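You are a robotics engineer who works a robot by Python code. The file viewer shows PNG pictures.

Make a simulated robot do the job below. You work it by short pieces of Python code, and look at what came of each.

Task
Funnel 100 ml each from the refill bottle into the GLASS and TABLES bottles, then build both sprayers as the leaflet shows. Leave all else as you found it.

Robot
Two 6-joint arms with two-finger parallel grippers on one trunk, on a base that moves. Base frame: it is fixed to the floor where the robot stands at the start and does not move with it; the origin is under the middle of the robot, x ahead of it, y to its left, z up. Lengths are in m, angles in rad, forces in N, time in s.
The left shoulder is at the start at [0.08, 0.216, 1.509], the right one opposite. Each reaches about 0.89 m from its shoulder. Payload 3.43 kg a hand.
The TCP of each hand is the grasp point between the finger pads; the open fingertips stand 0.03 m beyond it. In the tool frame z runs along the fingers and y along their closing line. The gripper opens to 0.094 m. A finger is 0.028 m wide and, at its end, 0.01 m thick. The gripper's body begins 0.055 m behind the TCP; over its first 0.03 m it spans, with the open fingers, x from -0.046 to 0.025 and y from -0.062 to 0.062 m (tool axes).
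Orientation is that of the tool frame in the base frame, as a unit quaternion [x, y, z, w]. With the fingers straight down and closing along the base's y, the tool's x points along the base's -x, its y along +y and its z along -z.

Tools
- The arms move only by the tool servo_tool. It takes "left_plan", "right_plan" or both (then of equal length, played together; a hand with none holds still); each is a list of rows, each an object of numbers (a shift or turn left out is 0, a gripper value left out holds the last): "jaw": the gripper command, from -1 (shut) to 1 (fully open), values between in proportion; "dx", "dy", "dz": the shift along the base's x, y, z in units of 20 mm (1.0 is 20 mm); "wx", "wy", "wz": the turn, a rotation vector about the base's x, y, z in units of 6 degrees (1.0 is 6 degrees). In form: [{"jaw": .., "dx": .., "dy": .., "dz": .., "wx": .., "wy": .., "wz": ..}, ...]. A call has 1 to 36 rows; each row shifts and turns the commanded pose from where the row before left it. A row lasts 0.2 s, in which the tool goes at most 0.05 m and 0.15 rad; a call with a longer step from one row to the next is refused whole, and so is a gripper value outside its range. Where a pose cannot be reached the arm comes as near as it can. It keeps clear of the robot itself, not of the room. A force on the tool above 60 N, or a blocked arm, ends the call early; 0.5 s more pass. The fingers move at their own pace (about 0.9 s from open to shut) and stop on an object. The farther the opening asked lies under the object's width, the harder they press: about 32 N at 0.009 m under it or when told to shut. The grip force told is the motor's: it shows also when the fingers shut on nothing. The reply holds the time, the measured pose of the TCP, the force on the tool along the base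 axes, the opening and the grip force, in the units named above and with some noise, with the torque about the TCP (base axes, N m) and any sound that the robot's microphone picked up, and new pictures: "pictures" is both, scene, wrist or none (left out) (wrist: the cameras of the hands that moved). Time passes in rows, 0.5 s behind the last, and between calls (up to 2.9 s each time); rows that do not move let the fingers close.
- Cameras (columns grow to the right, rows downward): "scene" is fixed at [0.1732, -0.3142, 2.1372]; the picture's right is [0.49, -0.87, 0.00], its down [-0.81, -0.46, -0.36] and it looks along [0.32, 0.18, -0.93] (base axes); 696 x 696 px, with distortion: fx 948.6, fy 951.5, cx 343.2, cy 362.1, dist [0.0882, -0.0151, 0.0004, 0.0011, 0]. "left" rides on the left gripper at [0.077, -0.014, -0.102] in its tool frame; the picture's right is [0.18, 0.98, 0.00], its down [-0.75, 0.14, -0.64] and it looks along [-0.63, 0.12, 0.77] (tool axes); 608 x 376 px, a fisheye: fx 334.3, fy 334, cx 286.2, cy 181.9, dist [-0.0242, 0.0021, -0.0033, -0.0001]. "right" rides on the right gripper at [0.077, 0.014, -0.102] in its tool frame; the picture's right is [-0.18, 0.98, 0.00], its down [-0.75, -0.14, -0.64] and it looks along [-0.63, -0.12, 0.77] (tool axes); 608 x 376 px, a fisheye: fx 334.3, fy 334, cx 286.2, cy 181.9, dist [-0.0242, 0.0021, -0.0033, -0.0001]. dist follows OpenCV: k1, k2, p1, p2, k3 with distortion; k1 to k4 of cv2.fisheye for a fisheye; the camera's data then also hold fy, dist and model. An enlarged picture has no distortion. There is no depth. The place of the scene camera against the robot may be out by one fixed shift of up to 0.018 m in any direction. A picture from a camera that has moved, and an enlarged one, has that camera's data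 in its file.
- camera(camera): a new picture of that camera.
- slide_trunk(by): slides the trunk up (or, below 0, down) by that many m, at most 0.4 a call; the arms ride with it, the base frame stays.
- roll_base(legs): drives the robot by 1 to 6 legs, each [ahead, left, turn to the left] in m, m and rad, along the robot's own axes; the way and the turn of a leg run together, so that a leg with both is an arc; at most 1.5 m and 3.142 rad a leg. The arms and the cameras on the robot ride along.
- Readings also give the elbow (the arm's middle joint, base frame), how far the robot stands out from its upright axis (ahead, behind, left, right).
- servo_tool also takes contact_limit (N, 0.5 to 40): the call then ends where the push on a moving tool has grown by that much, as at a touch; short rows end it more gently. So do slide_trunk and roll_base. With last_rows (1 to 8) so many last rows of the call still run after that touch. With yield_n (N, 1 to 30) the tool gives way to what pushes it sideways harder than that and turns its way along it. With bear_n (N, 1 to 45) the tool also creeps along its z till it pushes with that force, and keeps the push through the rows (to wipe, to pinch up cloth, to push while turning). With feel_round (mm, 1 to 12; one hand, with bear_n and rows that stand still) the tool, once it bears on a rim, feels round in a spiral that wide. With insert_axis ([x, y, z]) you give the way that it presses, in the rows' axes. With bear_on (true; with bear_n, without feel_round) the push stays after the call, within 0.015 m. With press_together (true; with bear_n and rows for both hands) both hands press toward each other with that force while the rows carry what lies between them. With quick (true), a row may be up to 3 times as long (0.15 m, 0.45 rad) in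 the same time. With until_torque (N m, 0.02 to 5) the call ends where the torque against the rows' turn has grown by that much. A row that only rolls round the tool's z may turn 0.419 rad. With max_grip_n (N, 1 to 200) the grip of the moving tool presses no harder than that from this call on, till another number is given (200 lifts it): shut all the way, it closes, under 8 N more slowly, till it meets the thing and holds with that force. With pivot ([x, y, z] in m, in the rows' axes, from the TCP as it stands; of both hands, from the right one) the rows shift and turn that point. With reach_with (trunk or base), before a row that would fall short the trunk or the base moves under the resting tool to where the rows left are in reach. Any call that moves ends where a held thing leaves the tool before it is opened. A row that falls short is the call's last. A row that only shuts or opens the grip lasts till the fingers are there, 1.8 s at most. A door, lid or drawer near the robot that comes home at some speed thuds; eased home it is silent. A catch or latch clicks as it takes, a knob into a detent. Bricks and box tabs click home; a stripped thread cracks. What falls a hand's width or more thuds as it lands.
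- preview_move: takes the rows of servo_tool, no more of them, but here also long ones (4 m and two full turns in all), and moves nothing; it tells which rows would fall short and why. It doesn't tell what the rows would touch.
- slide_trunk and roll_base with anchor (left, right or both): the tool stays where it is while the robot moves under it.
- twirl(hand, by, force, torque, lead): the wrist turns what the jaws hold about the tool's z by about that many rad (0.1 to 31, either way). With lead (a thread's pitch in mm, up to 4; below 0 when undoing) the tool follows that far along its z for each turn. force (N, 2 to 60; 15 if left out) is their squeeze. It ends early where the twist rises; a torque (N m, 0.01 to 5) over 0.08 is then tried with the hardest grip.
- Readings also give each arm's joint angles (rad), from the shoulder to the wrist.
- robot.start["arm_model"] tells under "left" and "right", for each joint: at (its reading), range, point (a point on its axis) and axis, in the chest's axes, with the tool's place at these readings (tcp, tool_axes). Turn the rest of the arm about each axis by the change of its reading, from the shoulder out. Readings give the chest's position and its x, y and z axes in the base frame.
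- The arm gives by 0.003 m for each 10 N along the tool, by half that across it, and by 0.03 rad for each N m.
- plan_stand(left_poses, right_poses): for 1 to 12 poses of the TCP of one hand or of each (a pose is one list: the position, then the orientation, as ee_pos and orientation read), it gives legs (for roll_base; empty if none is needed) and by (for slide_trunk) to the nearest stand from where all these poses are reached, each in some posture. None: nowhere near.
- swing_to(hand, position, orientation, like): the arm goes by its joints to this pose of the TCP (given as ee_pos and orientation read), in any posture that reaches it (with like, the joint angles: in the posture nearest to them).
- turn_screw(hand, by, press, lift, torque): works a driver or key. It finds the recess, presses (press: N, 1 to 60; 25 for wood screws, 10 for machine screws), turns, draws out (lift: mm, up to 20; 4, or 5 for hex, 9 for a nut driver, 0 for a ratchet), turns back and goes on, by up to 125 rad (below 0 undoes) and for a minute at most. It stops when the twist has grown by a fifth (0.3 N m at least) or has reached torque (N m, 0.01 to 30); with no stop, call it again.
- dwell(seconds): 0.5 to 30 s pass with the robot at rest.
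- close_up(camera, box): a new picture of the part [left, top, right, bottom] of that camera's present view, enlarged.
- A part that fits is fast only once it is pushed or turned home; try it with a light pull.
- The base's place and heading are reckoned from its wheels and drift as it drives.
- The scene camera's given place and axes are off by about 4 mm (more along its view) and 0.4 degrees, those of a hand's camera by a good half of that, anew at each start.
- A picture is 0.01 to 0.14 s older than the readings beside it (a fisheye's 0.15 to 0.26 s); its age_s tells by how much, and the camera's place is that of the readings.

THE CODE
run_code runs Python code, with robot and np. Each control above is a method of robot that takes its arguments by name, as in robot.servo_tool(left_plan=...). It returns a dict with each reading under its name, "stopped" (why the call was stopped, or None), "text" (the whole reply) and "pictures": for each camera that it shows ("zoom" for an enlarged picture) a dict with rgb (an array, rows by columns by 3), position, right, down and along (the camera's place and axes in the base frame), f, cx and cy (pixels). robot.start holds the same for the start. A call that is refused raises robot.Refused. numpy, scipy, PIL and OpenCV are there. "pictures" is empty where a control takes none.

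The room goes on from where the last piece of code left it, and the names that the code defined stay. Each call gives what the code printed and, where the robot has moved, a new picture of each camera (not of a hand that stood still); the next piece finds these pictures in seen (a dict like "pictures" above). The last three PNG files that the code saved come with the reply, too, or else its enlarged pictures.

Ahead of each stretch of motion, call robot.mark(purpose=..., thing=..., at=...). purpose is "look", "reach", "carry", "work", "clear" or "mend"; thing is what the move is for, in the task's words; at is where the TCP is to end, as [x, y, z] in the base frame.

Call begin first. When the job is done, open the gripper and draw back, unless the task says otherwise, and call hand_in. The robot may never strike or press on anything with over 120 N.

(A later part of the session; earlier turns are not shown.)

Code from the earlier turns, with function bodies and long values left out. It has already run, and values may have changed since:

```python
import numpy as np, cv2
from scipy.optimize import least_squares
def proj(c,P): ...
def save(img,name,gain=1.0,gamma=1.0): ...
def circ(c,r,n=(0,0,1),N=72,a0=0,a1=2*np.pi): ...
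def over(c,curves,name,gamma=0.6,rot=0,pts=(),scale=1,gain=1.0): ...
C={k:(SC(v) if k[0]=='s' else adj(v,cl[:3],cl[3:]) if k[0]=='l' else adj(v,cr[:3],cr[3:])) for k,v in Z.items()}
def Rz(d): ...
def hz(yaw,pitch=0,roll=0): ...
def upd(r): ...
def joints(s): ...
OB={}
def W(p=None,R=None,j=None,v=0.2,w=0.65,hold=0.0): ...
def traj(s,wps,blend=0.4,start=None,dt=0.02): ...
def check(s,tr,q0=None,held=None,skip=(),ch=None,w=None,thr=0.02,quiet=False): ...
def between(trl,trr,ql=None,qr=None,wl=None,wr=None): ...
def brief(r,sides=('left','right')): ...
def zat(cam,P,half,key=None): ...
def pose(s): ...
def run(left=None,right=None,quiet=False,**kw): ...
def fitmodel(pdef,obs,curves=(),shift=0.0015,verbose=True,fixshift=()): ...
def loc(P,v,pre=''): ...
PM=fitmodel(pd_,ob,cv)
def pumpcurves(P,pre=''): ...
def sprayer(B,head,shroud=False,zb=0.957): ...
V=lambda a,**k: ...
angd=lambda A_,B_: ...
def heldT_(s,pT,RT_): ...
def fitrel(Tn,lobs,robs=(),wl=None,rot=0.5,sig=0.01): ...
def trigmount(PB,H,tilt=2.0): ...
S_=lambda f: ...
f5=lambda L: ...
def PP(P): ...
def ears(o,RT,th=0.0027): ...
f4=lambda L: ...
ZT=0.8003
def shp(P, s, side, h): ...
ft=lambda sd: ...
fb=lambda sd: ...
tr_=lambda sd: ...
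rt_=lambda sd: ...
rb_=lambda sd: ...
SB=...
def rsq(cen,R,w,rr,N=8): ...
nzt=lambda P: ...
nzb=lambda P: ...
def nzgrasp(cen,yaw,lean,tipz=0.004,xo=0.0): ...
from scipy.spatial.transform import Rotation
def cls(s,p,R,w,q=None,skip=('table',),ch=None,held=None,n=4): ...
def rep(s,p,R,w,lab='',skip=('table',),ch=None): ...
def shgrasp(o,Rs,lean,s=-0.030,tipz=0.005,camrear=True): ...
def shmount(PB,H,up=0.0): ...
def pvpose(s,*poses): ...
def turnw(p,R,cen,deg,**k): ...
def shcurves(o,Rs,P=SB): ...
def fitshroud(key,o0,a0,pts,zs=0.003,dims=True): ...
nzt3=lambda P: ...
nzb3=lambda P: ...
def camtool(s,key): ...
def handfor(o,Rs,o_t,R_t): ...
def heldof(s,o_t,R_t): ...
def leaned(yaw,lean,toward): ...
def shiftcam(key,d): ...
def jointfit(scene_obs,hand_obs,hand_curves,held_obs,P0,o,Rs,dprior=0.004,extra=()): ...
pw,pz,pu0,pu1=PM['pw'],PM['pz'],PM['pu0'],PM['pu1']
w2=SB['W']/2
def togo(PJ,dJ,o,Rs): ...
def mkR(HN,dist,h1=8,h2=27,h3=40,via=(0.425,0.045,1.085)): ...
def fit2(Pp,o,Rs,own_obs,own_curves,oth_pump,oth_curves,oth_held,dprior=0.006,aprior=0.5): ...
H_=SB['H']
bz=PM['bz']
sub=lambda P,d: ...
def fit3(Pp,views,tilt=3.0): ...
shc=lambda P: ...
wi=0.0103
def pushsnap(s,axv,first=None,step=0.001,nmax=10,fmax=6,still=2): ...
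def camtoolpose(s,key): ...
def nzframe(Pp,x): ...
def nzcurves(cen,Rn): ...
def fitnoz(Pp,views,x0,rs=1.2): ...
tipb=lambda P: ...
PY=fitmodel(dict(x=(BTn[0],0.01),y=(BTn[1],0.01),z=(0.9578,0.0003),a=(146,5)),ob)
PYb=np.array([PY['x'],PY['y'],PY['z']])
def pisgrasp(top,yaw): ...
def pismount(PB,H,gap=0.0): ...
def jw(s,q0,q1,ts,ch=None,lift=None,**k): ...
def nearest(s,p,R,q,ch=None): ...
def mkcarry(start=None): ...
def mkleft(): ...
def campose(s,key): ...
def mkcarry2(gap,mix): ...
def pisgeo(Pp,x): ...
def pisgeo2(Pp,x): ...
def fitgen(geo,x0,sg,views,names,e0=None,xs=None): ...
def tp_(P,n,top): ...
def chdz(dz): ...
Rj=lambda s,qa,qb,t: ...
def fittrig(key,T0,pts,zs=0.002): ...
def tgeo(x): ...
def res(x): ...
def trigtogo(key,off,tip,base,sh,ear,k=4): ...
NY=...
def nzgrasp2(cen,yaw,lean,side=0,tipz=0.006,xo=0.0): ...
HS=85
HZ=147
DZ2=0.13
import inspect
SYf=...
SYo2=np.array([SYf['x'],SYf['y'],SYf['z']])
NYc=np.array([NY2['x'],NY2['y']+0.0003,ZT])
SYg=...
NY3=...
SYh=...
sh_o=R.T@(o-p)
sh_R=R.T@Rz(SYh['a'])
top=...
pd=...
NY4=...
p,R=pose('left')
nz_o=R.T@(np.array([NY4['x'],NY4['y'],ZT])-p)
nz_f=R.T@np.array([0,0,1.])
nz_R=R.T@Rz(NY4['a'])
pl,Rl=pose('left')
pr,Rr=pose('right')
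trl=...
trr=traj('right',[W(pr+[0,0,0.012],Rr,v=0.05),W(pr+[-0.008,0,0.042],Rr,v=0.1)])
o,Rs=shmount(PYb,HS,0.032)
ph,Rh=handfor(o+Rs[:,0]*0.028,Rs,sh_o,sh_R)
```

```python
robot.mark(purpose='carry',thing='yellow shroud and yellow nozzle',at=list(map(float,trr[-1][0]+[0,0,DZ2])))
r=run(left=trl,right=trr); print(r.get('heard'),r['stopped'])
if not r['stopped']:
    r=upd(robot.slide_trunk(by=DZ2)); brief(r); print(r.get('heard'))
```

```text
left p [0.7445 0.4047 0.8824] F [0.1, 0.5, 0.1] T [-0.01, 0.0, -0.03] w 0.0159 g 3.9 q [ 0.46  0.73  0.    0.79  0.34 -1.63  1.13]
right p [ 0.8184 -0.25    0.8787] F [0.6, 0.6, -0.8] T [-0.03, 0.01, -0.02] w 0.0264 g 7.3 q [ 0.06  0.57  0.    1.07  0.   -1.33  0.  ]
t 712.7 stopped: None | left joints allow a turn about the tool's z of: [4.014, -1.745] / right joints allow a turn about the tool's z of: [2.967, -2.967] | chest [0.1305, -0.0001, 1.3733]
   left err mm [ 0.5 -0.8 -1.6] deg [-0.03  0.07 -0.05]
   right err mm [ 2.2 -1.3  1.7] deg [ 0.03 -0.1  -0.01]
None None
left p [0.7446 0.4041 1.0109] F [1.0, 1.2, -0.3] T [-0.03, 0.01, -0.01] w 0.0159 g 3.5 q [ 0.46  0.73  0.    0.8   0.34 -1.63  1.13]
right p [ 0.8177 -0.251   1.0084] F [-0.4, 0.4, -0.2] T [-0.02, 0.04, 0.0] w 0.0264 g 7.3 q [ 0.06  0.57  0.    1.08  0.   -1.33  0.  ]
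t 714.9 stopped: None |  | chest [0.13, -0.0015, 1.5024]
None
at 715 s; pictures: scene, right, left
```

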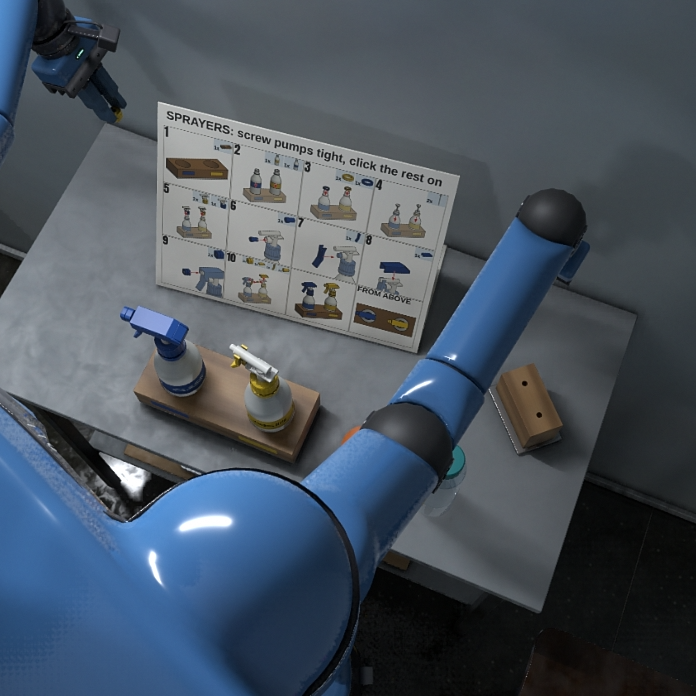

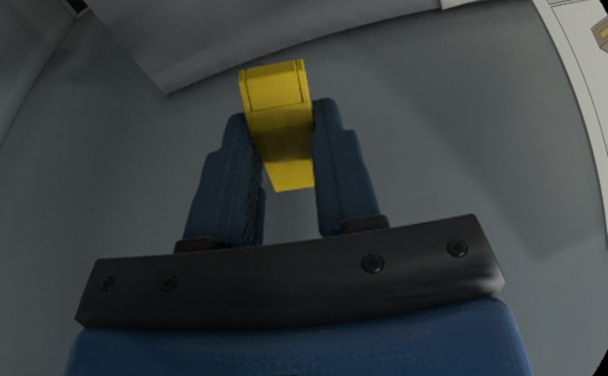

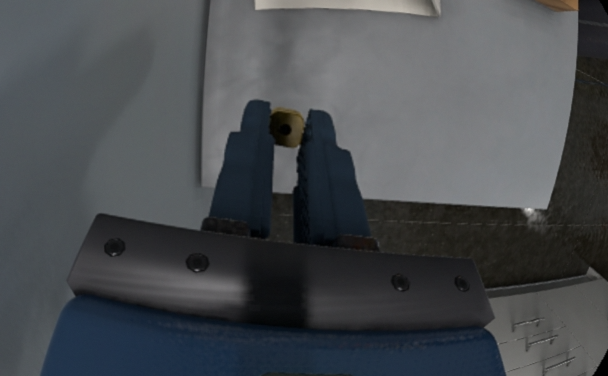

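```python
PY=dict(x=PYb[0],y=PYb[1],z=PYb[2],a=85.0)
zat('scene',PYb+[0,0.015,0.045],75,'s196')
over(C['s196'],pumpcurves(PY),'a.png'); save(C['s196']['rgb'],'b.png')
print(PM); print(pw,pz,pu0,pu1,bz,w2,H_)
```

```text
{'x': np.float64(0.5078365964753772), 'y': np.float64(0.27517545747189065), 'z': np.float64(0.8003376427603501), 'a': np.float64(-34.683519226385314), 'hc': np.float64(0.021181312182089462), 'rc': np.float64(0.017815294709243708), 'pu0': np.float64(-0.019826504413004164), 'pu1': np.float64(0.012252814482275453), 'pw': np.float64(0.009281910739713), 'pz': np.float64(0.04946292906135618), 'bz': np.float64(0.05914661894100302), 'b0': np.float64(-0.012102897240159472), 'b1': np.float64(0.039707676404844225), 'b2': np.float64(0.04725940512412572), 'pu': np.float64(0.031055815591991984), 'pv': np.float64(0.0059956468171780426), 'rb': np.float64(0.005894774443728438), 'yx': np.float64(0.8523688458546221), 'yy': np.float64(-0.3301603331693345), 'yz': np.float64(0.8005192775765224), 'ya': np.float64(156.37858121312826), 'cz': 0.0402, 'cu': np.float64(0.02162420831736908), 'cr': np.float64(0.008460519849809583), 'ci': np.float64(0.005654272530353723)}
0.009281910739713 0.04946292906135618 -0.019826504413004164 0.012252814482275453 0.05914661894100302 0.01295 0.018553629055137588
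at 715 s; pictures: a.png, b.png
```

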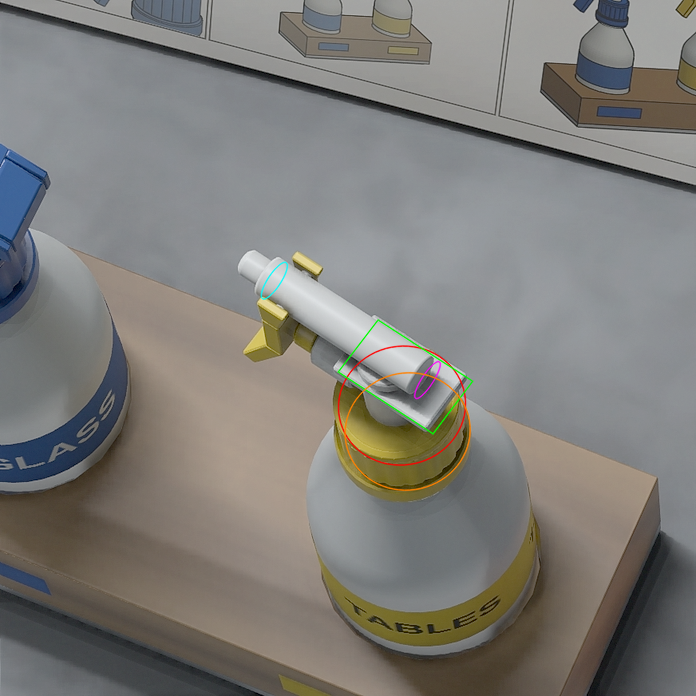

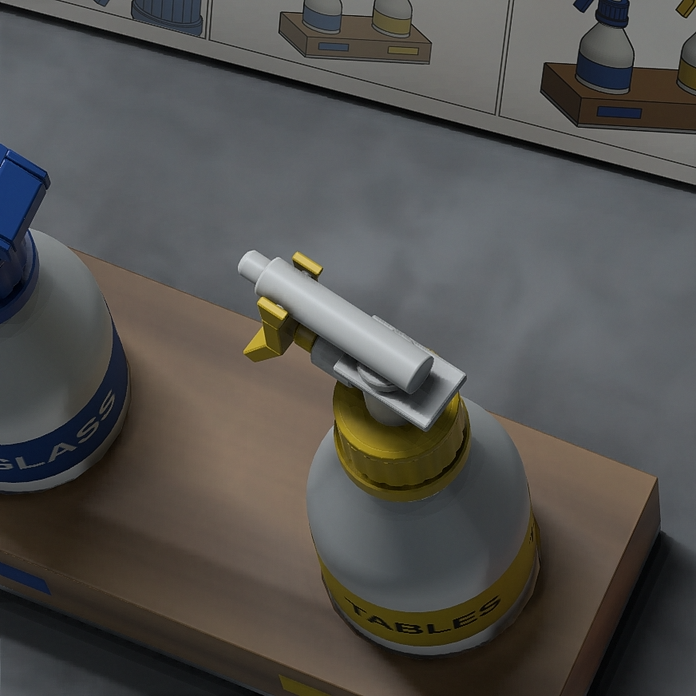

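```python
sobs=[([pu0,pw,pz],(426,429)),([pu0,-pw,pz],(467,375)),([pu1,pw,pz],(335,369)),([pu1,-pw,pz],(374,315)),([PM['b0'],0,bz],(419,374)),([PM['b2'],0,bz],(247,263))]
PY=fitmodel(dict(x=(PYb[0],0.01),y=(PYb[1],0.01),z=(PYb[2],0.0005),a=(85,5)),[('s196',lambda P,v=v:loc(P,v),uv) for v,uv in sobs])
PYs=np.array([PY['x'],PY['y'],PY['z']]); HSm=PY['a']
OB['yspray']=sprayer(PYs,HSm,False)
print(OB.keys())
```

```text
{'x': (0.5017, 0.0003), 'y': (-0.0002, 0.0003), 'z': (0.9578, 0.0005), 'a': (85.2573, 0.5228)}
shifts []
[('s196', (426, 429), [1.9, -0.3]), ('s196', (467, 375), [0.3, 1.1]), ('s196', (335, 369), [-2.1, -1.6]), ('s196', (374, 315), [-1.6, 0.3]), ('s196', (419, 374), [3.2, 1.1]), ('s196', (247, 263), [-0.6, -0.8])]
dict_keys(['table', 'stand', 'glass', 'tables', 'leaflet', 'ypiston', 'holder', 'side', 'wall', 'refill', 'funnel', 'bspray', 'yspray', 'leafbase'])
at 715 s; pictures: none, as the robot has not moved
```

```python
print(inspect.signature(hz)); 
def Runder(head,pitch):
    h=Rz(head)[:,0]; z=h*np.cos(np.radians(pitch))-np.array([0,0,1.])*np.sin(np.radians(pitch)); x=-h*np.sin(np.radians(pitch))-np.array([0,0,1.])*np.cos(np.radians(pitch))
    return np.c_[x,np.cross(z,x),z]
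def nzmount(PB,H,gap):
    f=Rz(H)[:,0]; up=np.array([0,0,1.])
    # nozzle frame in tool: front=nz_f, 'up' = side of the nozzle away from the camera
    ut=nz_R[:,1]*np.sign(-nz_R[0,1]) if abs(nz_R[0,1])>abs(nz_R[0,0]) else nz_R[:,0]*np.sign(-nz_R[0,0])
    A=np.c_[nz_f,ut,np.cross(nz_f,ut)]; B=np.c_[f,up,np.cross(f,up)]; R=B@A.T
    cen=PB+f*(PM['b1']+gap)+up*bz
    return cen-R@nz_o,R
print(nz_R, HZ)
for g in (0.001,0.02,0.04):
    p_,R_=nzmount(PYs,HZ,g); rep('left',p_,R_,0.016,lab=str(g))
print(R_)
for P_,h_,pt in (((0.47,0.17,1.1),-37,60),((0.48,0.17,1.1),-50,60),((0.49,0.17,1.1),-60,60),((0.49,0.17,1.1),-70,65)):
    rep('left',np.array(P_),Runder(h_,pt),0.016,lab=str((h_,pt)))
print(joints('left'),joints('right'))
```

```text
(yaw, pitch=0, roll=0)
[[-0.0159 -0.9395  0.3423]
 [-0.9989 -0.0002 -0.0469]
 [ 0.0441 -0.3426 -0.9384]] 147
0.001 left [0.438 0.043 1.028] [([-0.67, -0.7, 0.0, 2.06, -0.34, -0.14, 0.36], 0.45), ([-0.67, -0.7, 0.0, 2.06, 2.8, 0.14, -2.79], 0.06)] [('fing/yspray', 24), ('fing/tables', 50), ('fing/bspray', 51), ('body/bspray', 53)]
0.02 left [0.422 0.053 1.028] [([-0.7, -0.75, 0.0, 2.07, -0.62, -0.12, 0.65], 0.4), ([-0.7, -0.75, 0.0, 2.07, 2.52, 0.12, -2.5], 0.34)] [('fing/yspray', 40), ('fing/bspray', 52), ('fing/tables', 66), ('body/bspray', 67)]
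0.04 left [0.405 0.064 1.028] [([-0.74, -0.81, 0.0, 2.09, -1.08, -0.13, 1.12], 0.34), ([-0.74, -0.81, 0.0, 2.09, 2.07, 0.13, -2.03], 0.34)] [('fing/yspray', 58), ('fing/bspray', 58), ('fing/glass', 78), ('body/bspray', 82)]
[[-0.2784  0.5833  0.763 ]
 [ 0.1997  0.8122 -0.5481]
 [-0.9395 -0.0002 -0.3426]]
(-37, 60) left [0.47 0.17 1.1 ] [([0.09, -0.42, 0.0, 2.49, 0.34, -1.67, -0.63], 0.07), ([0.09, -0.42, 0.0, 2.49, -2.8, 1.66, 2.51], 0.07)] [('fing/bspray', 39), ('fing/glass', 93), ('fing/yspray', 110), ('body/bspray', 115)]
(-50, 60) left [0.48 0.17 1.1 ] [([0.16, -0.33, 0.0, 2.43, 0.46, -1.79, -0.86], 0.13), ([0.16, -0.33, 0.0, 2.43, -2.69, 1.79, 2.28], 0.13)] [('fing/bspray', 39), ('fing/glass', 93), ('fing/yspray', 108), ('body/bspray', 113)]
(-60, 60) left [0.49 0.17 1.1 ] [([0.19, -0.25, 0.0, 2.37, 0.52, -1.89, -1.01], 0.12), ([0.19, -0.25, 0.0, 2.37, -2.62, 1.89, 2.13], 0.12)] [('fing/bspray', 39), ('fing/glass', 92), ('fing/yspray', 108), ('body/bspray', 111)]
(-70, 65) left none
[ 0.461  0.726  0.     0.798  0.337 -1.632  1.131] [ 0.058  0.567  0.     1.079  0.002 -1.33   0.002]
at 715 s; pictures: none, as the robot has not moved
```

```python
p,R=pose('left'); cen=p+R@nz_o
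zat('left',cen+R@nz_f*0.007,40,'l197')
Rn=R@nz_R
over(C['l197'],nzcurves(cen,Rn),'b.png')
p,R=pose('right'); o,Rs=heldof('right',sh_o,sh_R)
zat('right',o+Rs@np.array([-0.034,0,0.009]),100,'r197'); over(C['r197'],shcurves(o,Rs),'a.png')
```

```text
at 715 s; pictures: b.png, a.png
```

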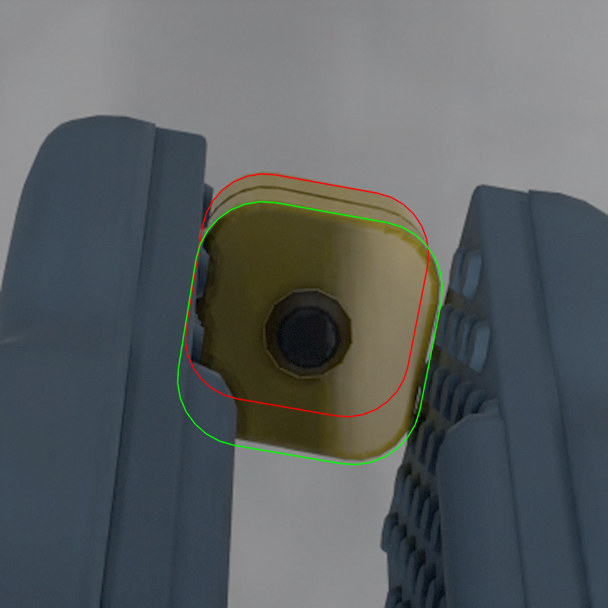

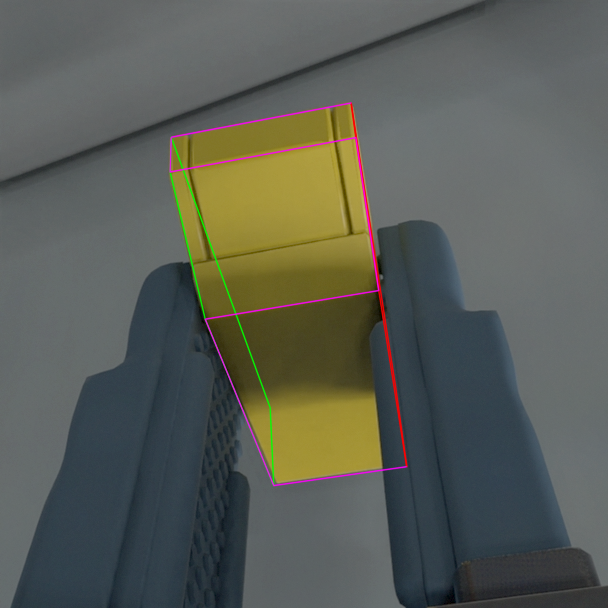

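```python
o,Rs=shmount(PYs,HSm,0.030); Ph,Rh=handfor(o,Rs,sh_o,sh_R)
pr,Rr=pose('right'); qr=joints('right')
from scipy.spatial.transform import Slerp
def sl(Ra,Rb,t): return Slerp([0,1],Rotation.from_matrix([Ra,Rb]))(t).as_matrix()
wr=[W(np.array([0.66,-0.20,1.06]),sl(Rr,Rh,0.4),v=0.2),W(Ph+[0.02,-0.07,0.0],sl(Rr,Rh,0.9),v=0.18),W(Ph,Rh,v=0.1,hold=0.4)]
trr=traj('right',wr)
shpts=np.array([sh_o+sh_R@np.array([s,v,z]) for s in (0,-0.034,-0.068) for v in (-0.013,0.013) for z in (0,0.018)])
q=check('right',trr,w=0.026,held=shpts)
pl,Rl=pose('left'); Pw=np.array([0.478,0.175,1.10]); Rw=Runder(-48,60)
ql=joints('left'); qw=nearest('left',Pw,Rw,ql); print(qw)
```

```text
right rows 19 ikerr 0.0000@3 margin 0.08 max dq 0.17 q_end [-0.47 -0.01  0.    2.11  0.28 -1.92 -0.9 ]
   near: [('held', 'yspray', np.float64(14.7), 15), ('fing', 'yspray', np.float64(18.5), 16)]
[ 0.1765 -0.3414  0.      2.4422  0.4492 -1.7825 -0.8471]
at 715 s; pictures: none, as the robot has not moved
```

```python
wl=jw('left',ql,qw,[0.2,0.4,0.6,0.8],v=0.25,w=0.7)+[W(Pw,Rw,v=0.15,w=0.7,hold=0.4)]
trl=traj('left',wl)
ql_=check('left',trl,w=0.016); print(len(trl),len(trr))
for t in trl[::2]: print(np.round(t[0],3))
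print(between(trl,trr,wl=0.016,wr=0.026))
```

```text
left rows 22 ikerr 0.0000@3 margin 0.12 max dq 0.11 q_end [ 0.18 -0.34  0.    2.44  0.45 -1.78 -0.85]
   near: [('fing', 'leaflet', np.float64(-8.3), 8), ('body', 'leaflet', np.float64(12.8), 7)]
23 20
[0.742 0.408 1.009]
[0.734 0.392 1.006]
[0.72  0.363 1.   ]
[0.7   0.335 0.998]
[0.677 0.307 1.   ]
[0.648 0.28  1.008]
[0.616 0.253 1.019]
[0.579 0.229 1.037]
[0.541 0.206 1.058]
[0.499 0.185 1.086]
[0.478 0.175 1.1  ]
[0.478 0.175 1.1  ]
   between arms (np.float64(0.1277), 22, 'fing', 'fing')
None
at 715 s; pictures: none, as the robot has not moved
```

```python
wl=[W(np.array([0.68,0.40,1.05]),Rj('left',ql,qw,0.25),v=0.2,w=0.7),W(np.array([0.60,0.335,1.085]),Rj('left',ql,qw,0.52),v=0.25,w=0.7),W(np.array([0.53,0.25,1.10]),Rj('left',ql,qw,0.78),v=0.25,w=0.7),W(Pw,Rw,v=0.15,w=0.7,hold=0.4)]
trl=traj('left',wl)
ql_=check('left',trl,w=0.016,thr=0.05); print(len(trl),len(trr))
print(between(trl,trr,wl=0.016,wr=0.026))
```

```text
left rows 22 ikerr 0.0000@2 margin 0.00 max dq 0.14 q_end [ 0.18 -0.34  0.    2.44  0.45 -1.78 -0.85]
   near: [('body', 'wall', np.float64(22.4), 0), ('fing', 'bspray', np.float64(38.9), 19)]
23 20
   between arms (np.float64(0.1277), 22, 'fing', 'fing')
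None
at 715 s; pictures: none, as the robot has not moved
```

```python
print(np.round(ql_[::2],2)); print([ (np.round(j['range'],2)) for j in robot.start['arm_model']['left']['joints']] if 'joints' in robot.start['arm_model']['left'] else robot.start['arm_model']['left'].keys())
```

```text
[[ 0.46  0.74  0.    0.75  0.33 -1.61  1.12]
 [ 0.47  0.66  0.    0.94  0.34 -1.69  1.  ]
 [ 0.49  0.54  0.    1.2   0.36 -1.8   0.76]
 [ 0.51  0.43  0.    1.43  0.38 -1.88  0.52]
 [ 0.5   0.31  0.    1.66  0.41 -1.95  0.3 ]
 [ 0.49  0.2   0.    1.86  0.44 -2.    0.08]
 [ 0.46  0.08  0.    2.03  0.46 -2.   -0.13]
 [ 0.41 -0.04  0.    2.18  0.48 -1.98 -0.34]
 [ 0.34 -0.16  0.    2.31  0.48 -1.93 -0.55]
 [ 0.24 -0.28  0.    2.4   0.46 -1.84 -0.75]
 [ 0.18 -0.34  0.    2.44  0.45 -1.78 -0.85]
 [ 0.18 -0.34  0.    2.44  0.45 -1.78 -0.85]]
dict_keys(['at', 'range', 'point', 'axis', 'slides', 'tcp', 'tool_axes'])
at 715 s; pictures: none, as the robot has not moved
```

```python
wl=[W(np.array([0.675,0.39,1.02]),Rj('left',ql,qw,0.25),v=0.2,w=0.7),W(np.array([0.60,0.325,1.045]),Rj('left',ql,qw,0.52),v=0.25,w=0.7),W(np.array([0.535,0.245,1.08]),Rj('left',ql,qw,0.78),v=0.25,w=0.7),W(Pw,Rw,v=0.15,w=0.7,hold=0.4)]
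trl=traj('left',wl)
ql_=check('left',trl,w=0.016,thr=0.06); print(len(trl),len(trr)); print(np.round(ql_[:,5].min(),2))
print(between(trl,trr,wl=0.016,wr=0.026))
```

```text
left rows 22 ikerr 0.0000@2 margin 0.10 max dq 0.13 q_end [ 0.18 -0.34  0.    2.44  0.45 -1.78 -0.85]
   near: [('body', 'wall', np.float64(22.4), 0), ('fing', 'bspray', np.float64(33.4), 17), ('fing', 'wall', np.float64(50.2), 0), ('cam', 'wall', np.float64(53.8), 0), ('fing', 'leaflet', np.float64(57.1), 6)]
23 20
-1.9
   between arms (np.float64(0.1277), 22, 'fing', 'fing')
None
at 715 s; pictures: none, as the robot has not moved
```

```python
robot.mark(purpose='carry',thing='yellow shroud (and yellow nozzle)',at=list(map(float,Ph)))
r=run(left=trl,right=trr); print(r.get('heard'),r['stopped'])
o,Rs=heldof('right',sh_o,sh_R)
zat('right',PYs+Rz(HSm)@np.array([-0.008,0,0.06]),80,'r198'); over(C['r198'],shcurves(o,Rs)+pumpcurves(PY),'a.png')
zat('left',PYs+Rz(HSm)@np.array([0.015,0,0.068]),62,'l198'); over(C['l198'],shcurves(o,Rs)+pumpcurves(PY),'b.png')
zat('scene',PYs+Rz(HSm)@np.array([0.015,0,0.068]),62,'s198'); over(C['s198'],shcurves(o,Rs)+pumpcurves(PY),'c.png')
```

```text
left p [0.4806 0.1694 1.103 ] F [-0.2, -0.7, -0.1] T [-0.01, 0.0, 0.01] w 0.0159 g 3.4 q [ 0.16 -0.34  0.    2.45  0.45 -1.79 -0.83]
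right p [ 0.5058 -0.0067  1.0727] F [-0.6, 0.4, 0.1] T [-0.02, 0.02, -0.01] w 0.0264 g 7.6 q [-0.47 -0.01  0.    2.11  0.28 -1.92 -0.9 ]
t 719.3 stopped: None | left joints allow a turn about the tool's z of: [2.094, -3.84] / right joints allow a turn about the tool's z of: [3.84, -2.094] | chest [0.1298, -0.0017, 1.5024]
   left err mm [ 0.7 -3.5  2. ] deg [-0.14  0.08 -0.31]
   right err mm [0.9 0.1 1. ] deg [ 0.28 -0.25 -0.16]
None None
at 719 s; pictures: scene, right, left, a.png, b.png, c.png
```

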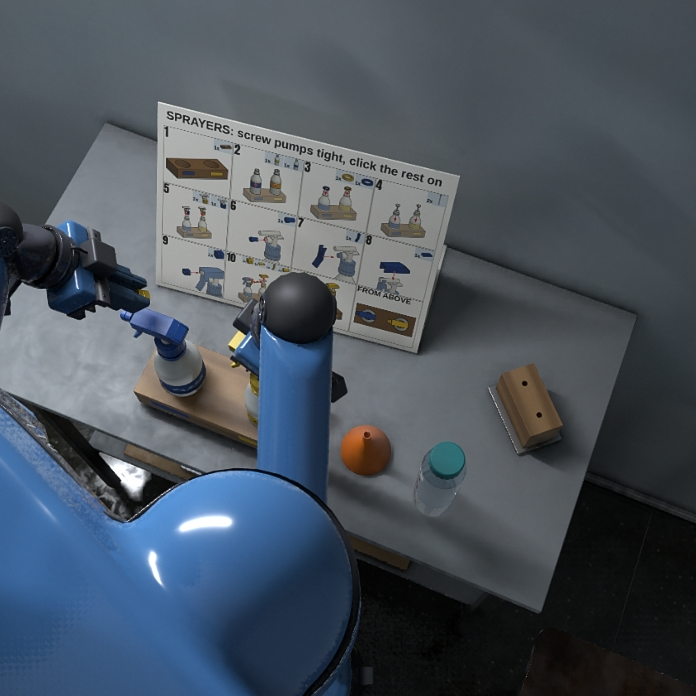

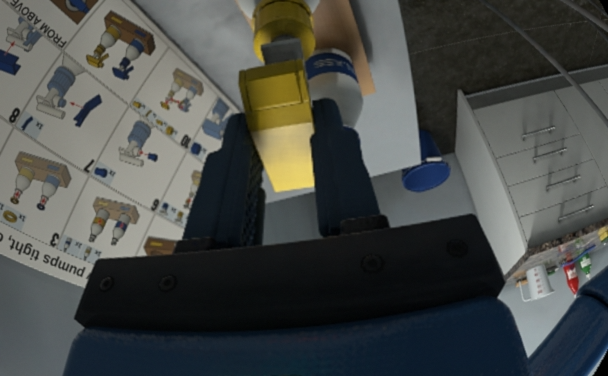

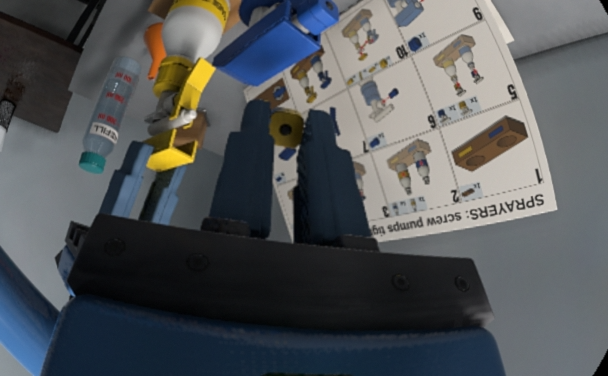

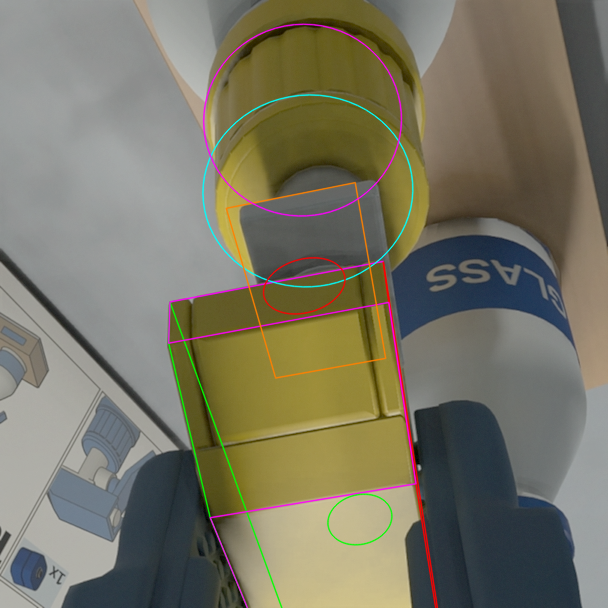

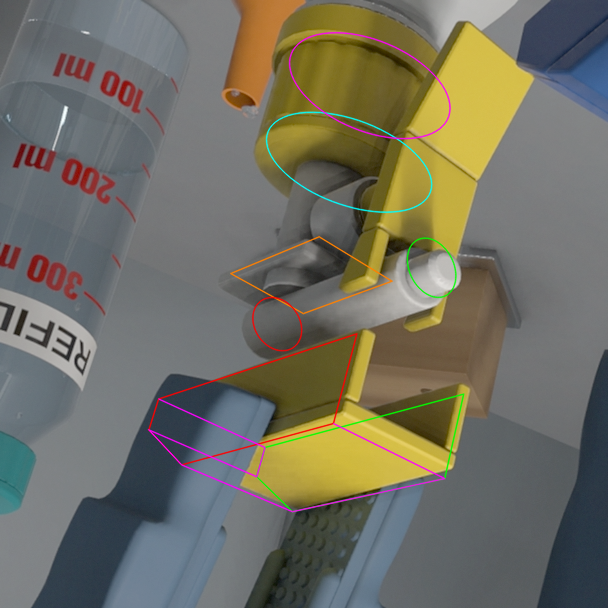

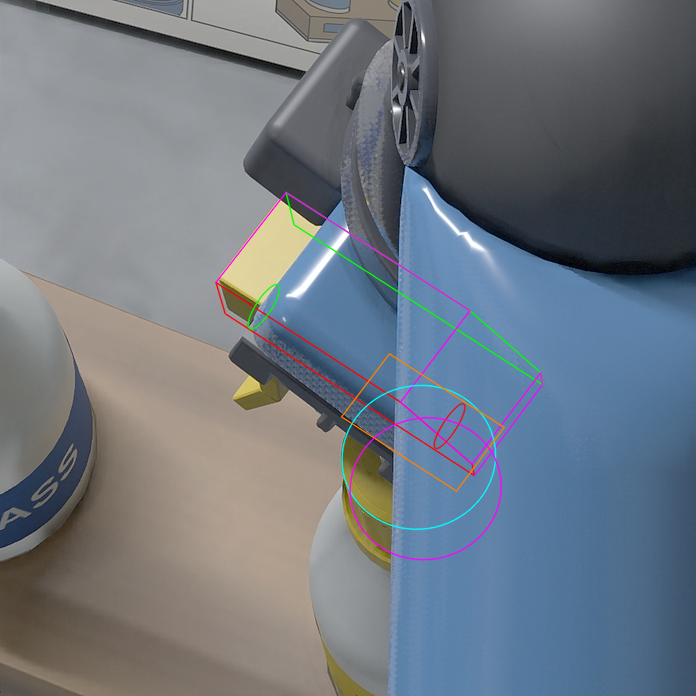

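```python
zat('left',PYs+Rz(HSm)@np.array([0.02,0,0.074]),40,'l199'); over(C['l199'],[],'a.png')
zat('right',PYs+Rz(HSm)@np.array([-0.017,0.002,0.055]),48,'r199'); over(C['r199'],[],'b.png')
```

```text
at 719 s; pictures: a.png, b.png
```

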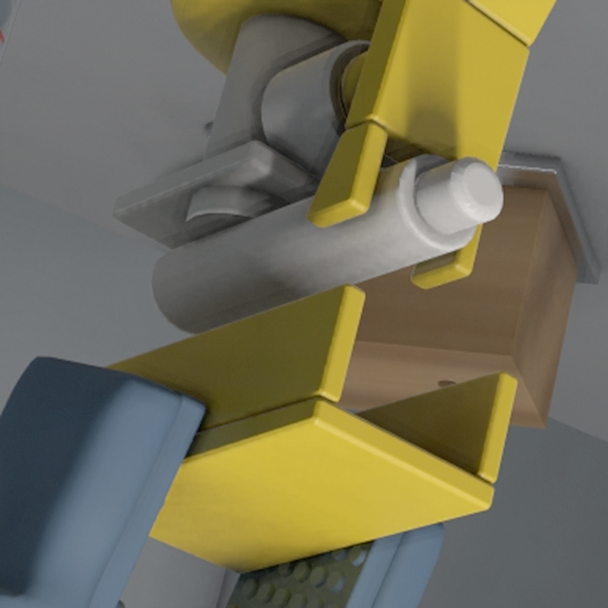

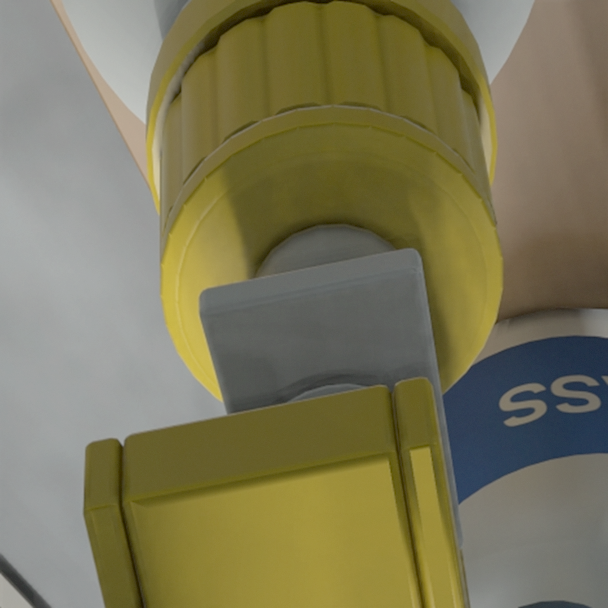

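```python
L_=SB['L']
vw={'l199':([([PM['b2'],0,bz],(478,188)),([pu0,pw,pz],(113,215)),([pu1,pw,pz],(251,160))],[(shc,[(403,180),(398,205),(410,235),(435,252),(460,248)])],
            [([0,w2,0],(344,286)),([0,wi,0],(365,292)),([0,-wi,0],(500,372)),([0,-w2,0],(518,378)),([0,w2,H_],(312,421)),([0,-w2,H_],(491,507))]),
    'r199':([([pu0,-pw,pz],(201,315)),([pu0,pw,pz],(422,272)),([pu1,pw,pz],(461,545))],[(lambda P:circ(loc(P,[0,0,PM['hc']]),PM['rc']),[(163,262),(163,295),(182,350),(503,280),(480,352)])],
            [([-L_,-w2,0],(85,445)),([-L_,w2,0],(433,378)),([-L_,-w2,SB['Hr']],(84,513))])}
x=fit3(PY,vw,tilt=1.0)
o,Rs=heldof('right',sh_o,sh_R)
P2,d2,e2=fit2(PY,o,Rs,[('r199',v,uv) for v,uv in vw['r199'][0]],[('r199',)+vw['r199'][1][0]],[('l199',v,uv) for v,uv in vw['l199'][0]],[('l199',)+vw['l199'][1][0]],[('l199',v,uv) for v,uv in vw['l199'][2]])
ot,Rt_=togo(P2,d2,o,Rs)
```

```text
shroud off its seat (u,v,z) [ 1.  -3.7 25.5] sd [0.6 0.3 0.4] pitch,yaw [ 1.  -0.1] [0.9 0.4] cams [ 1.3  1.  -3.4  2.7  0.4 -4.5]
[[0, 4, 1, -1, 4, -4, -4, 0, 1, -1, -3, 2, -4, 0, 0, 0, -3, -2, 0, 0, 3, -2, 5, 4, -4, -6, -3, 0, 8, 1, 0, -3, -1, -1, 1, -1, -4, 2, 1, -1]]
d [ 2.7  0.9 -5.3] sd [0.1 0.1 0.2] e [ 1.   2.  -2.8] da -0.07
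[[2.7, -2.1, -5.5, -0.9, -0.0, 11.3, 0.1, -1.7, -5.0, -1.6, -2.4, -1.5, 3.8, 0.8, -1.8, 4.0, -4.5, -5.0, -1.0, 0.9, -0.1, -1.5, 4.0, -4.2, 1.5, 0.4, 0.8, -2.8, -1.1, 0.4, -0.8, 3.0, -4.0, 5.2]]
to go (u,v,z) mm [ -1.5   3.7 -25.8] rot deg [-0.28  0.25  0.09]
at 719 s; pictures: none, as the robot has not moved
```

```python
Rm=Rz(HSm); d=Rm@np.array([-0.0012,0.0037,-0.0075]); rv=np.array([-0.2,0.15,0.09])
robot.mark(purpose='carry',thing='yellow shroud',at=list(map(float,pose('right')[0]+d)))
rows=[dict(V(Rm@np.array([-0.0008,0.0025,-0.002]))),dict(V(Rm@np.array([-0.0004,0.0012,-0.003]))),V(np.array([0,0,-0.0025])),{},{}]
r=upd(robot.servo_tool(right_plan=rows,contact_limit=3)); brief(r,('right',))
zat('left',PYs+Rz(HSm)@np.array([0.02,0,0.070]),40,'l200'); over(C['l200'],[],'a.png')
zat('right',PYs+Rz(HSm)@np.array([-0.017,0.002,0.055]),48,'r200'); over(C['r200'],[],'b.png')
```

```text
right p [ 0.501  -0.0068  1.0659] F [-0.2, -0.2, 0.7] T [0.01, 0.02, 0.05] w 0.0264 g 7.4 q [-0.47 -0.03  0.    2.11  0.28 -1.89 -0.9 ]
t 720.5 stopped: None | right joints allow a turn about the tool's z of: [3.84, -2.094] | chest [0.1297, -0.0015, 1.5024]
at 721 s; pictures: scene, right, a.png, b.png
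```

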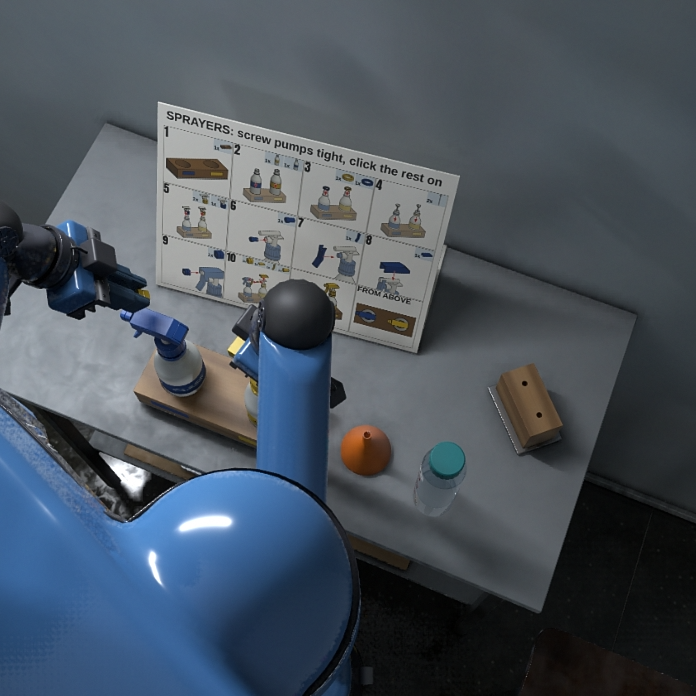

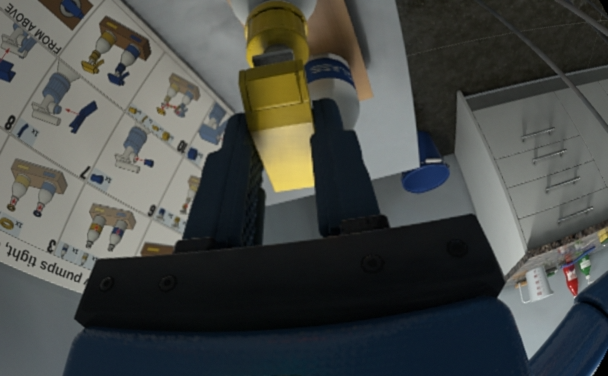

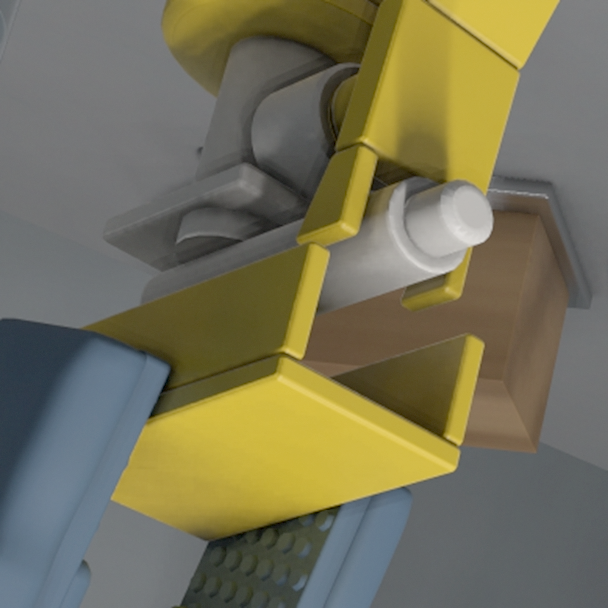

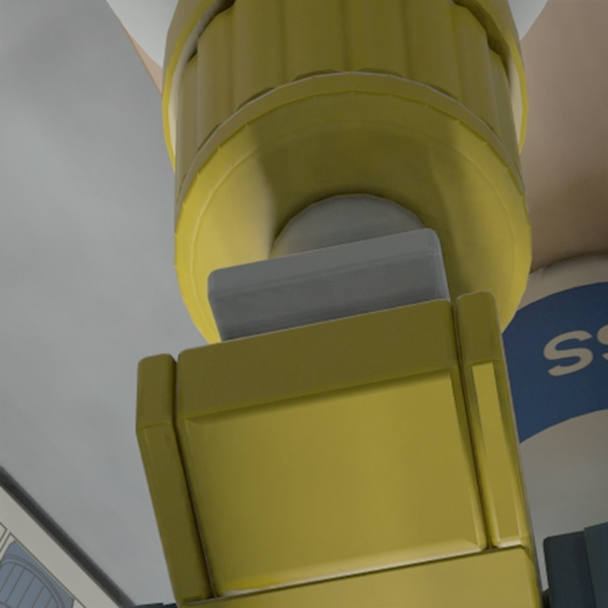

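```python
vw={'l200':([([PM['b2'],0,bz],(469,211)),([pu0,pw,pz],(103,237)),([pu1,pw,pz],(241,183))],[(shc,[(394,203),(389,228),(400,258),(425,275),(450,271)])],
            [([0,w2,0],(309,242)),([0,wi,0],(330,249)),([0,-wi,0],(467,333)),([0,-w2,0],(485,339)),([0,w2,H_],(276,377)),([0,-w2,H_],(456,469))]),
    'r200':([([pu0,-pw,pz],(209,296)),([pu0,pw,pz],(440,251))],[(lambda P:circ(loc(P,[0,0,PM['hc']]),PM['rc']),[(175,240),(177,275),(195,322),(531,255),(510,318)])],
            [([-L_,-w2,0],(137,358)),([-L_,w2,0],(494,291)),([-L_,-w2,SB['Hr']],(136,430))])}
x=fit3(PY,vw,tilt=1.0)
e=x[5:8]
def earfit(k,e,pts):
    def res(y):
        u0,u1,z,vo,t,vc=y; out=[]
        for (iu,sd,outer),uv in pts:
            v=vc+sd*(vo if outer else vo-t); out+=list(proj(C[k],loc(PY,[(u0,u1)[iu],v,z])-e)[0]-uv)
        return np.r_[np.array(out)/2,vc/0.0003]
    s=least_squares(res,[0.03,0.036,0.064,0.009,0.003,0],x_scale=[.001]*6); print('ears',np.round(s.x*1000,1),np.round(s.fun*2).astype(int)); return s.x
ef=earfit('l200',e,[((1,1,True),(341,222)),((1,1,False),(358,233)),((0,1,True),(298,238)),((1,-1,True),(460,298)),((0,-1,True),(416,312)),((0,-1,False),(402,300))])
```

```text
shroud off its seat (u,v,z) [-0.1  0.8 18.9] sd [0.5 0.3 0.4] pitch,yaw [ 0.9 -0.1] [0.8 0.3] cams [ 1.8  0.7 -3.2  3.9  1.4 -4.7]
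[[-1, 4, 1, 0, 5, -4, -5, -1, 2, 0, -3, 2, -4, 0, 0, 0, -3, -2, 1, 0, 2, -1, 3, 2, -2, -7, 0, 0, 0, -2, -2, -3, 1, 1, -1, 1, 0, -1]]
ears [27.7 36.1 62.6  9.2  2.5 -0. ] [-1  1  0  1 -1  1  1 -2  2 -2  0  1  0]
at 721 s; pictures: none, as the robot has not moved
```

```python
robot.mark(purpose='work',thing='yellow shroud',at=list(map(float,pose('right')[0]+[0,0,-0.018])))
rows=[V(Rm@np.array([0,-0.0007,-0.002])),V(np.array([0,0,-0.002])),{},{}]
r=upd(robot.servo_tool(right_plan=rows,contact_limit=2.5)); brief(r,('right',)); print(r.get('right_mean force'))
zat('left',PYs+Rz(HSm)@np.array([0.02,0,0.070]),40,'l201'); over(C['l201'],[],'a.png')
zat('right',PYs+Rz(HSm)@np.array([-0.017,0.002,0.055]),48,'r201'); over(C['r201'],[],'b.png')
```

```text
right p [ 0.5021 -0.0069  1.0618] F [0.7, -0.5, 0.1] T [0.02, 0.04, 0.01] w 0.0264 g 7.5 q [-0.47 -0.04  0.    2.1   0.28 -1.88 -0.91]
t 721.5 stopped: None | right joints allow a turn about the tool's z of: [3.84, -2.094] | chest [0.1295, -0.0017, 1.5024]
[-0.16, -0.38, -0.07]
at 722 s; pictures: scene, right, a.png, b.png
```

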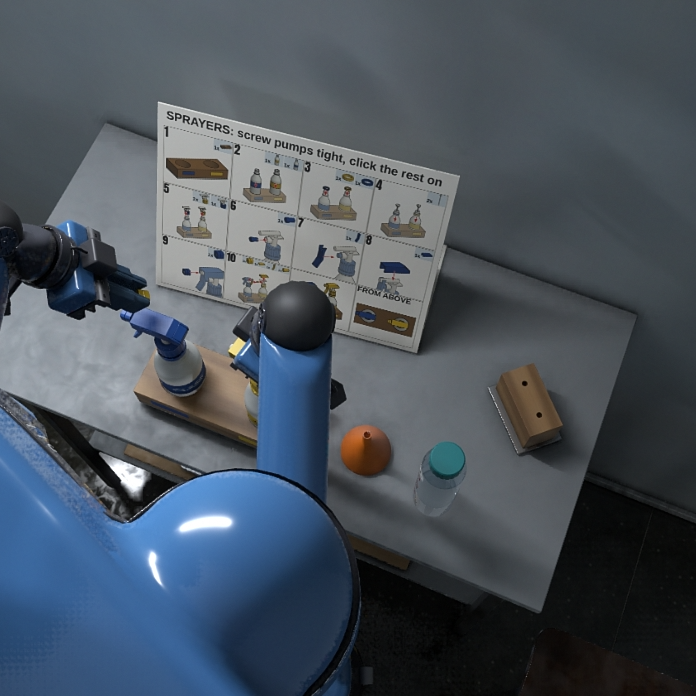

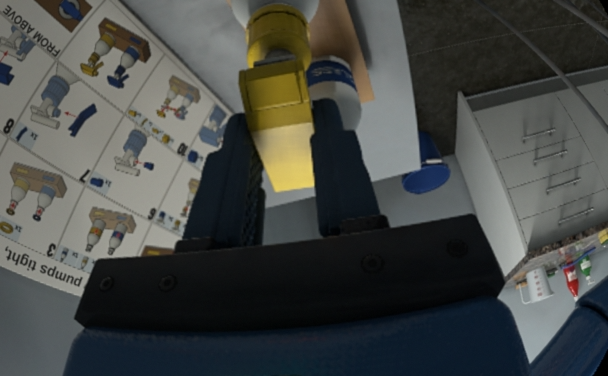

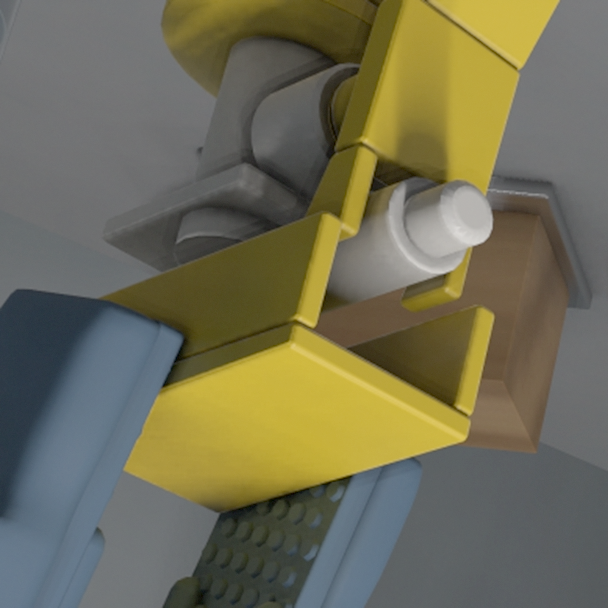

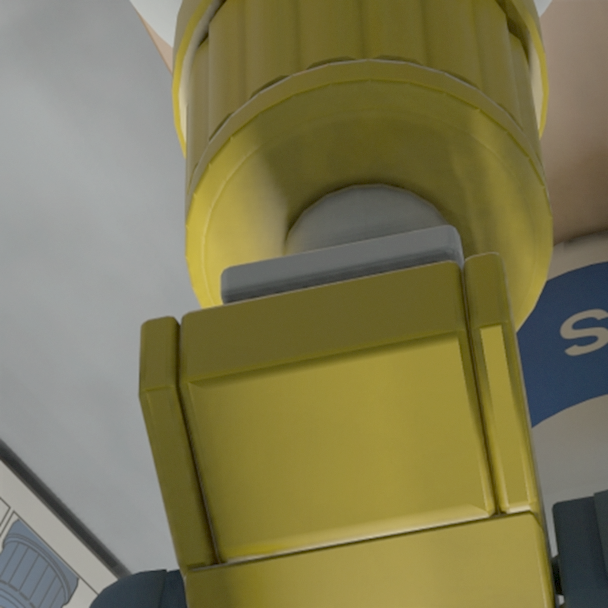

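```python
vw={'l201':([([PM['b2'],0,bz],(469,211)),([pu0,pw,pz],(103,237)),([pu1,pw,pz],(241,183))],[(shc,[(394,203),(389,228),(400,258),(425,275),(450,271)])],
            [([0,w2,0],(321,210)),([0,wi,0],(341,217)),([0,-wi,0],(478,304)),([0,-w2,0],(495,310)),([0,w2,H_],(289,345)),([0,-w2,H_],(467,440))]),
    'r201':([([pu0,-pw,pz],(222,294)),([pu0,pw,pz],(461,247))],[(lambda P:circ(loc(P,[0,0,PM['hc']]),PM['rc']),[(186,235),(188,270),(200,302),(553,250),(530,315)])],
            [([-L_,-w2,0],(141,320)),([-L_,w2,0],(500,252)),([-L_,-w2,SB['Hr']],(139,392))])}
x=fit3(PY,vw,tilt=1.0)
```

```text
shroud off its seat (u,v,z) [-0.1  0.2 14.3] sd [0.5 0.3 0.4] pitch,yaw [0.6 0.1] [0.7 0.3] cams [ 2.2  0.4 -3.5  4.8  0.2 -3.6]
[[-1, 4, 0, 0, 4, -5, -5, -1, 1, 0, -3, 2, -3, 1, 1, 0, -3, -1, 0, -1, 1, -1, 2, 4, -2, -6, 1, 0, 0, -1, -1, 0, 0, 1, 0, 0, 0, 0]]
at 722 s; pictures: none, as the robot has not moved
```

```python
rows=[V(np.array([0,0,-0.002]))]*5+[{},{}]
r=upd(robot.servo_tool(right_plan=rows,contact_limit=2.0)); brief(r,('right',)); print(r.get('right_mean force'),r.get('heard'))
zat('left',PYs+Rz(HSm)@np.array([0.02,0,0.070]),40,'l202'); over(C['l202'],[],'a.png')
```

```text
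right p [ 0.5028 -0.0096  1.052 ] F [-0.8, -0.4, 0.2] T [0.05, -0.02, -0.02] w 0.0264 g 6.9 q [-0.47 -0.05  0.    2.08  0.28 -1.85 -0.92]
t 723.1 stopped: None | right joints allow a turn about the tool's z of: [3.84, -2.094] | chest [0.1296, -0.0016, 1.5024]
[-0.14, 0.04, 0.25] None
at 723 s; pictures: scene, right, a.png
```

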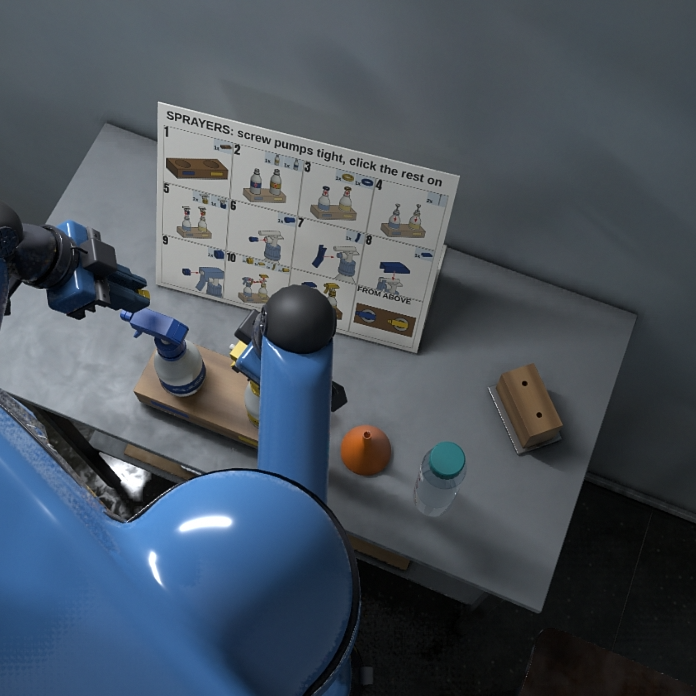

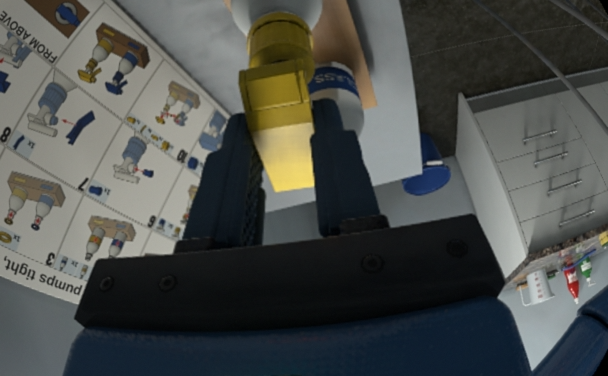

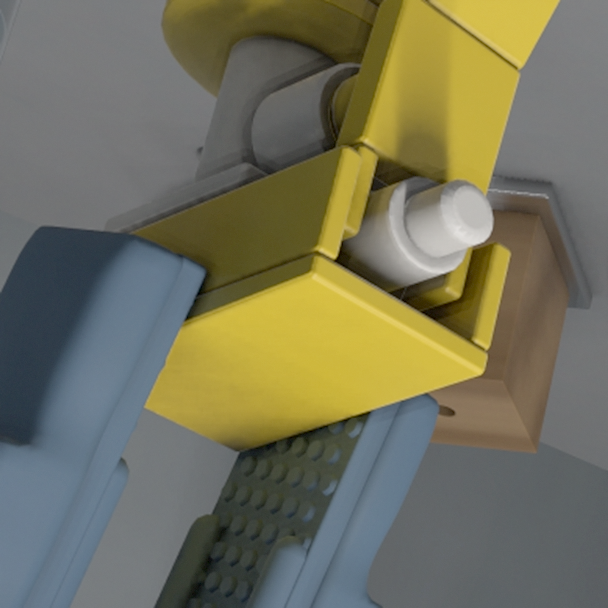

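```python
r=pushsnap('right',[0,0,-1],first=np.array([0,0,-0.002]),step=0.001,nmax=6,fmax=7,still=1); brief(r,('right',))
zat('left',PYs+Rz(HSm)@np.array([0.02,0,0.070]),40,'l203'); over(C['l203'],[],'a.png')
```

```text
0 tot 1.0 push 1.46 [-0.1  -0.03  1.46] None None
1 tot 2.0 push 3.5 [-0.33 -0.87  3.5 ] snap None
right p [ 0.501  -0.0072  1.0486] F [0.6, -1.0, 3.6] T [0.0, 0.03, 0.02] w 0.0264 g 7.5 q [-0.47 -0.05  0.    2.07  0.28 -1.84 -0.92]
t 724.5 stopped: None | right joints allow a turn about the tool's z of: [3.84, -2.094] / heard: snap | chest [0.1294, 0.0007, 1.5016]
at 725 s; pictures: scene, right, a.png
```

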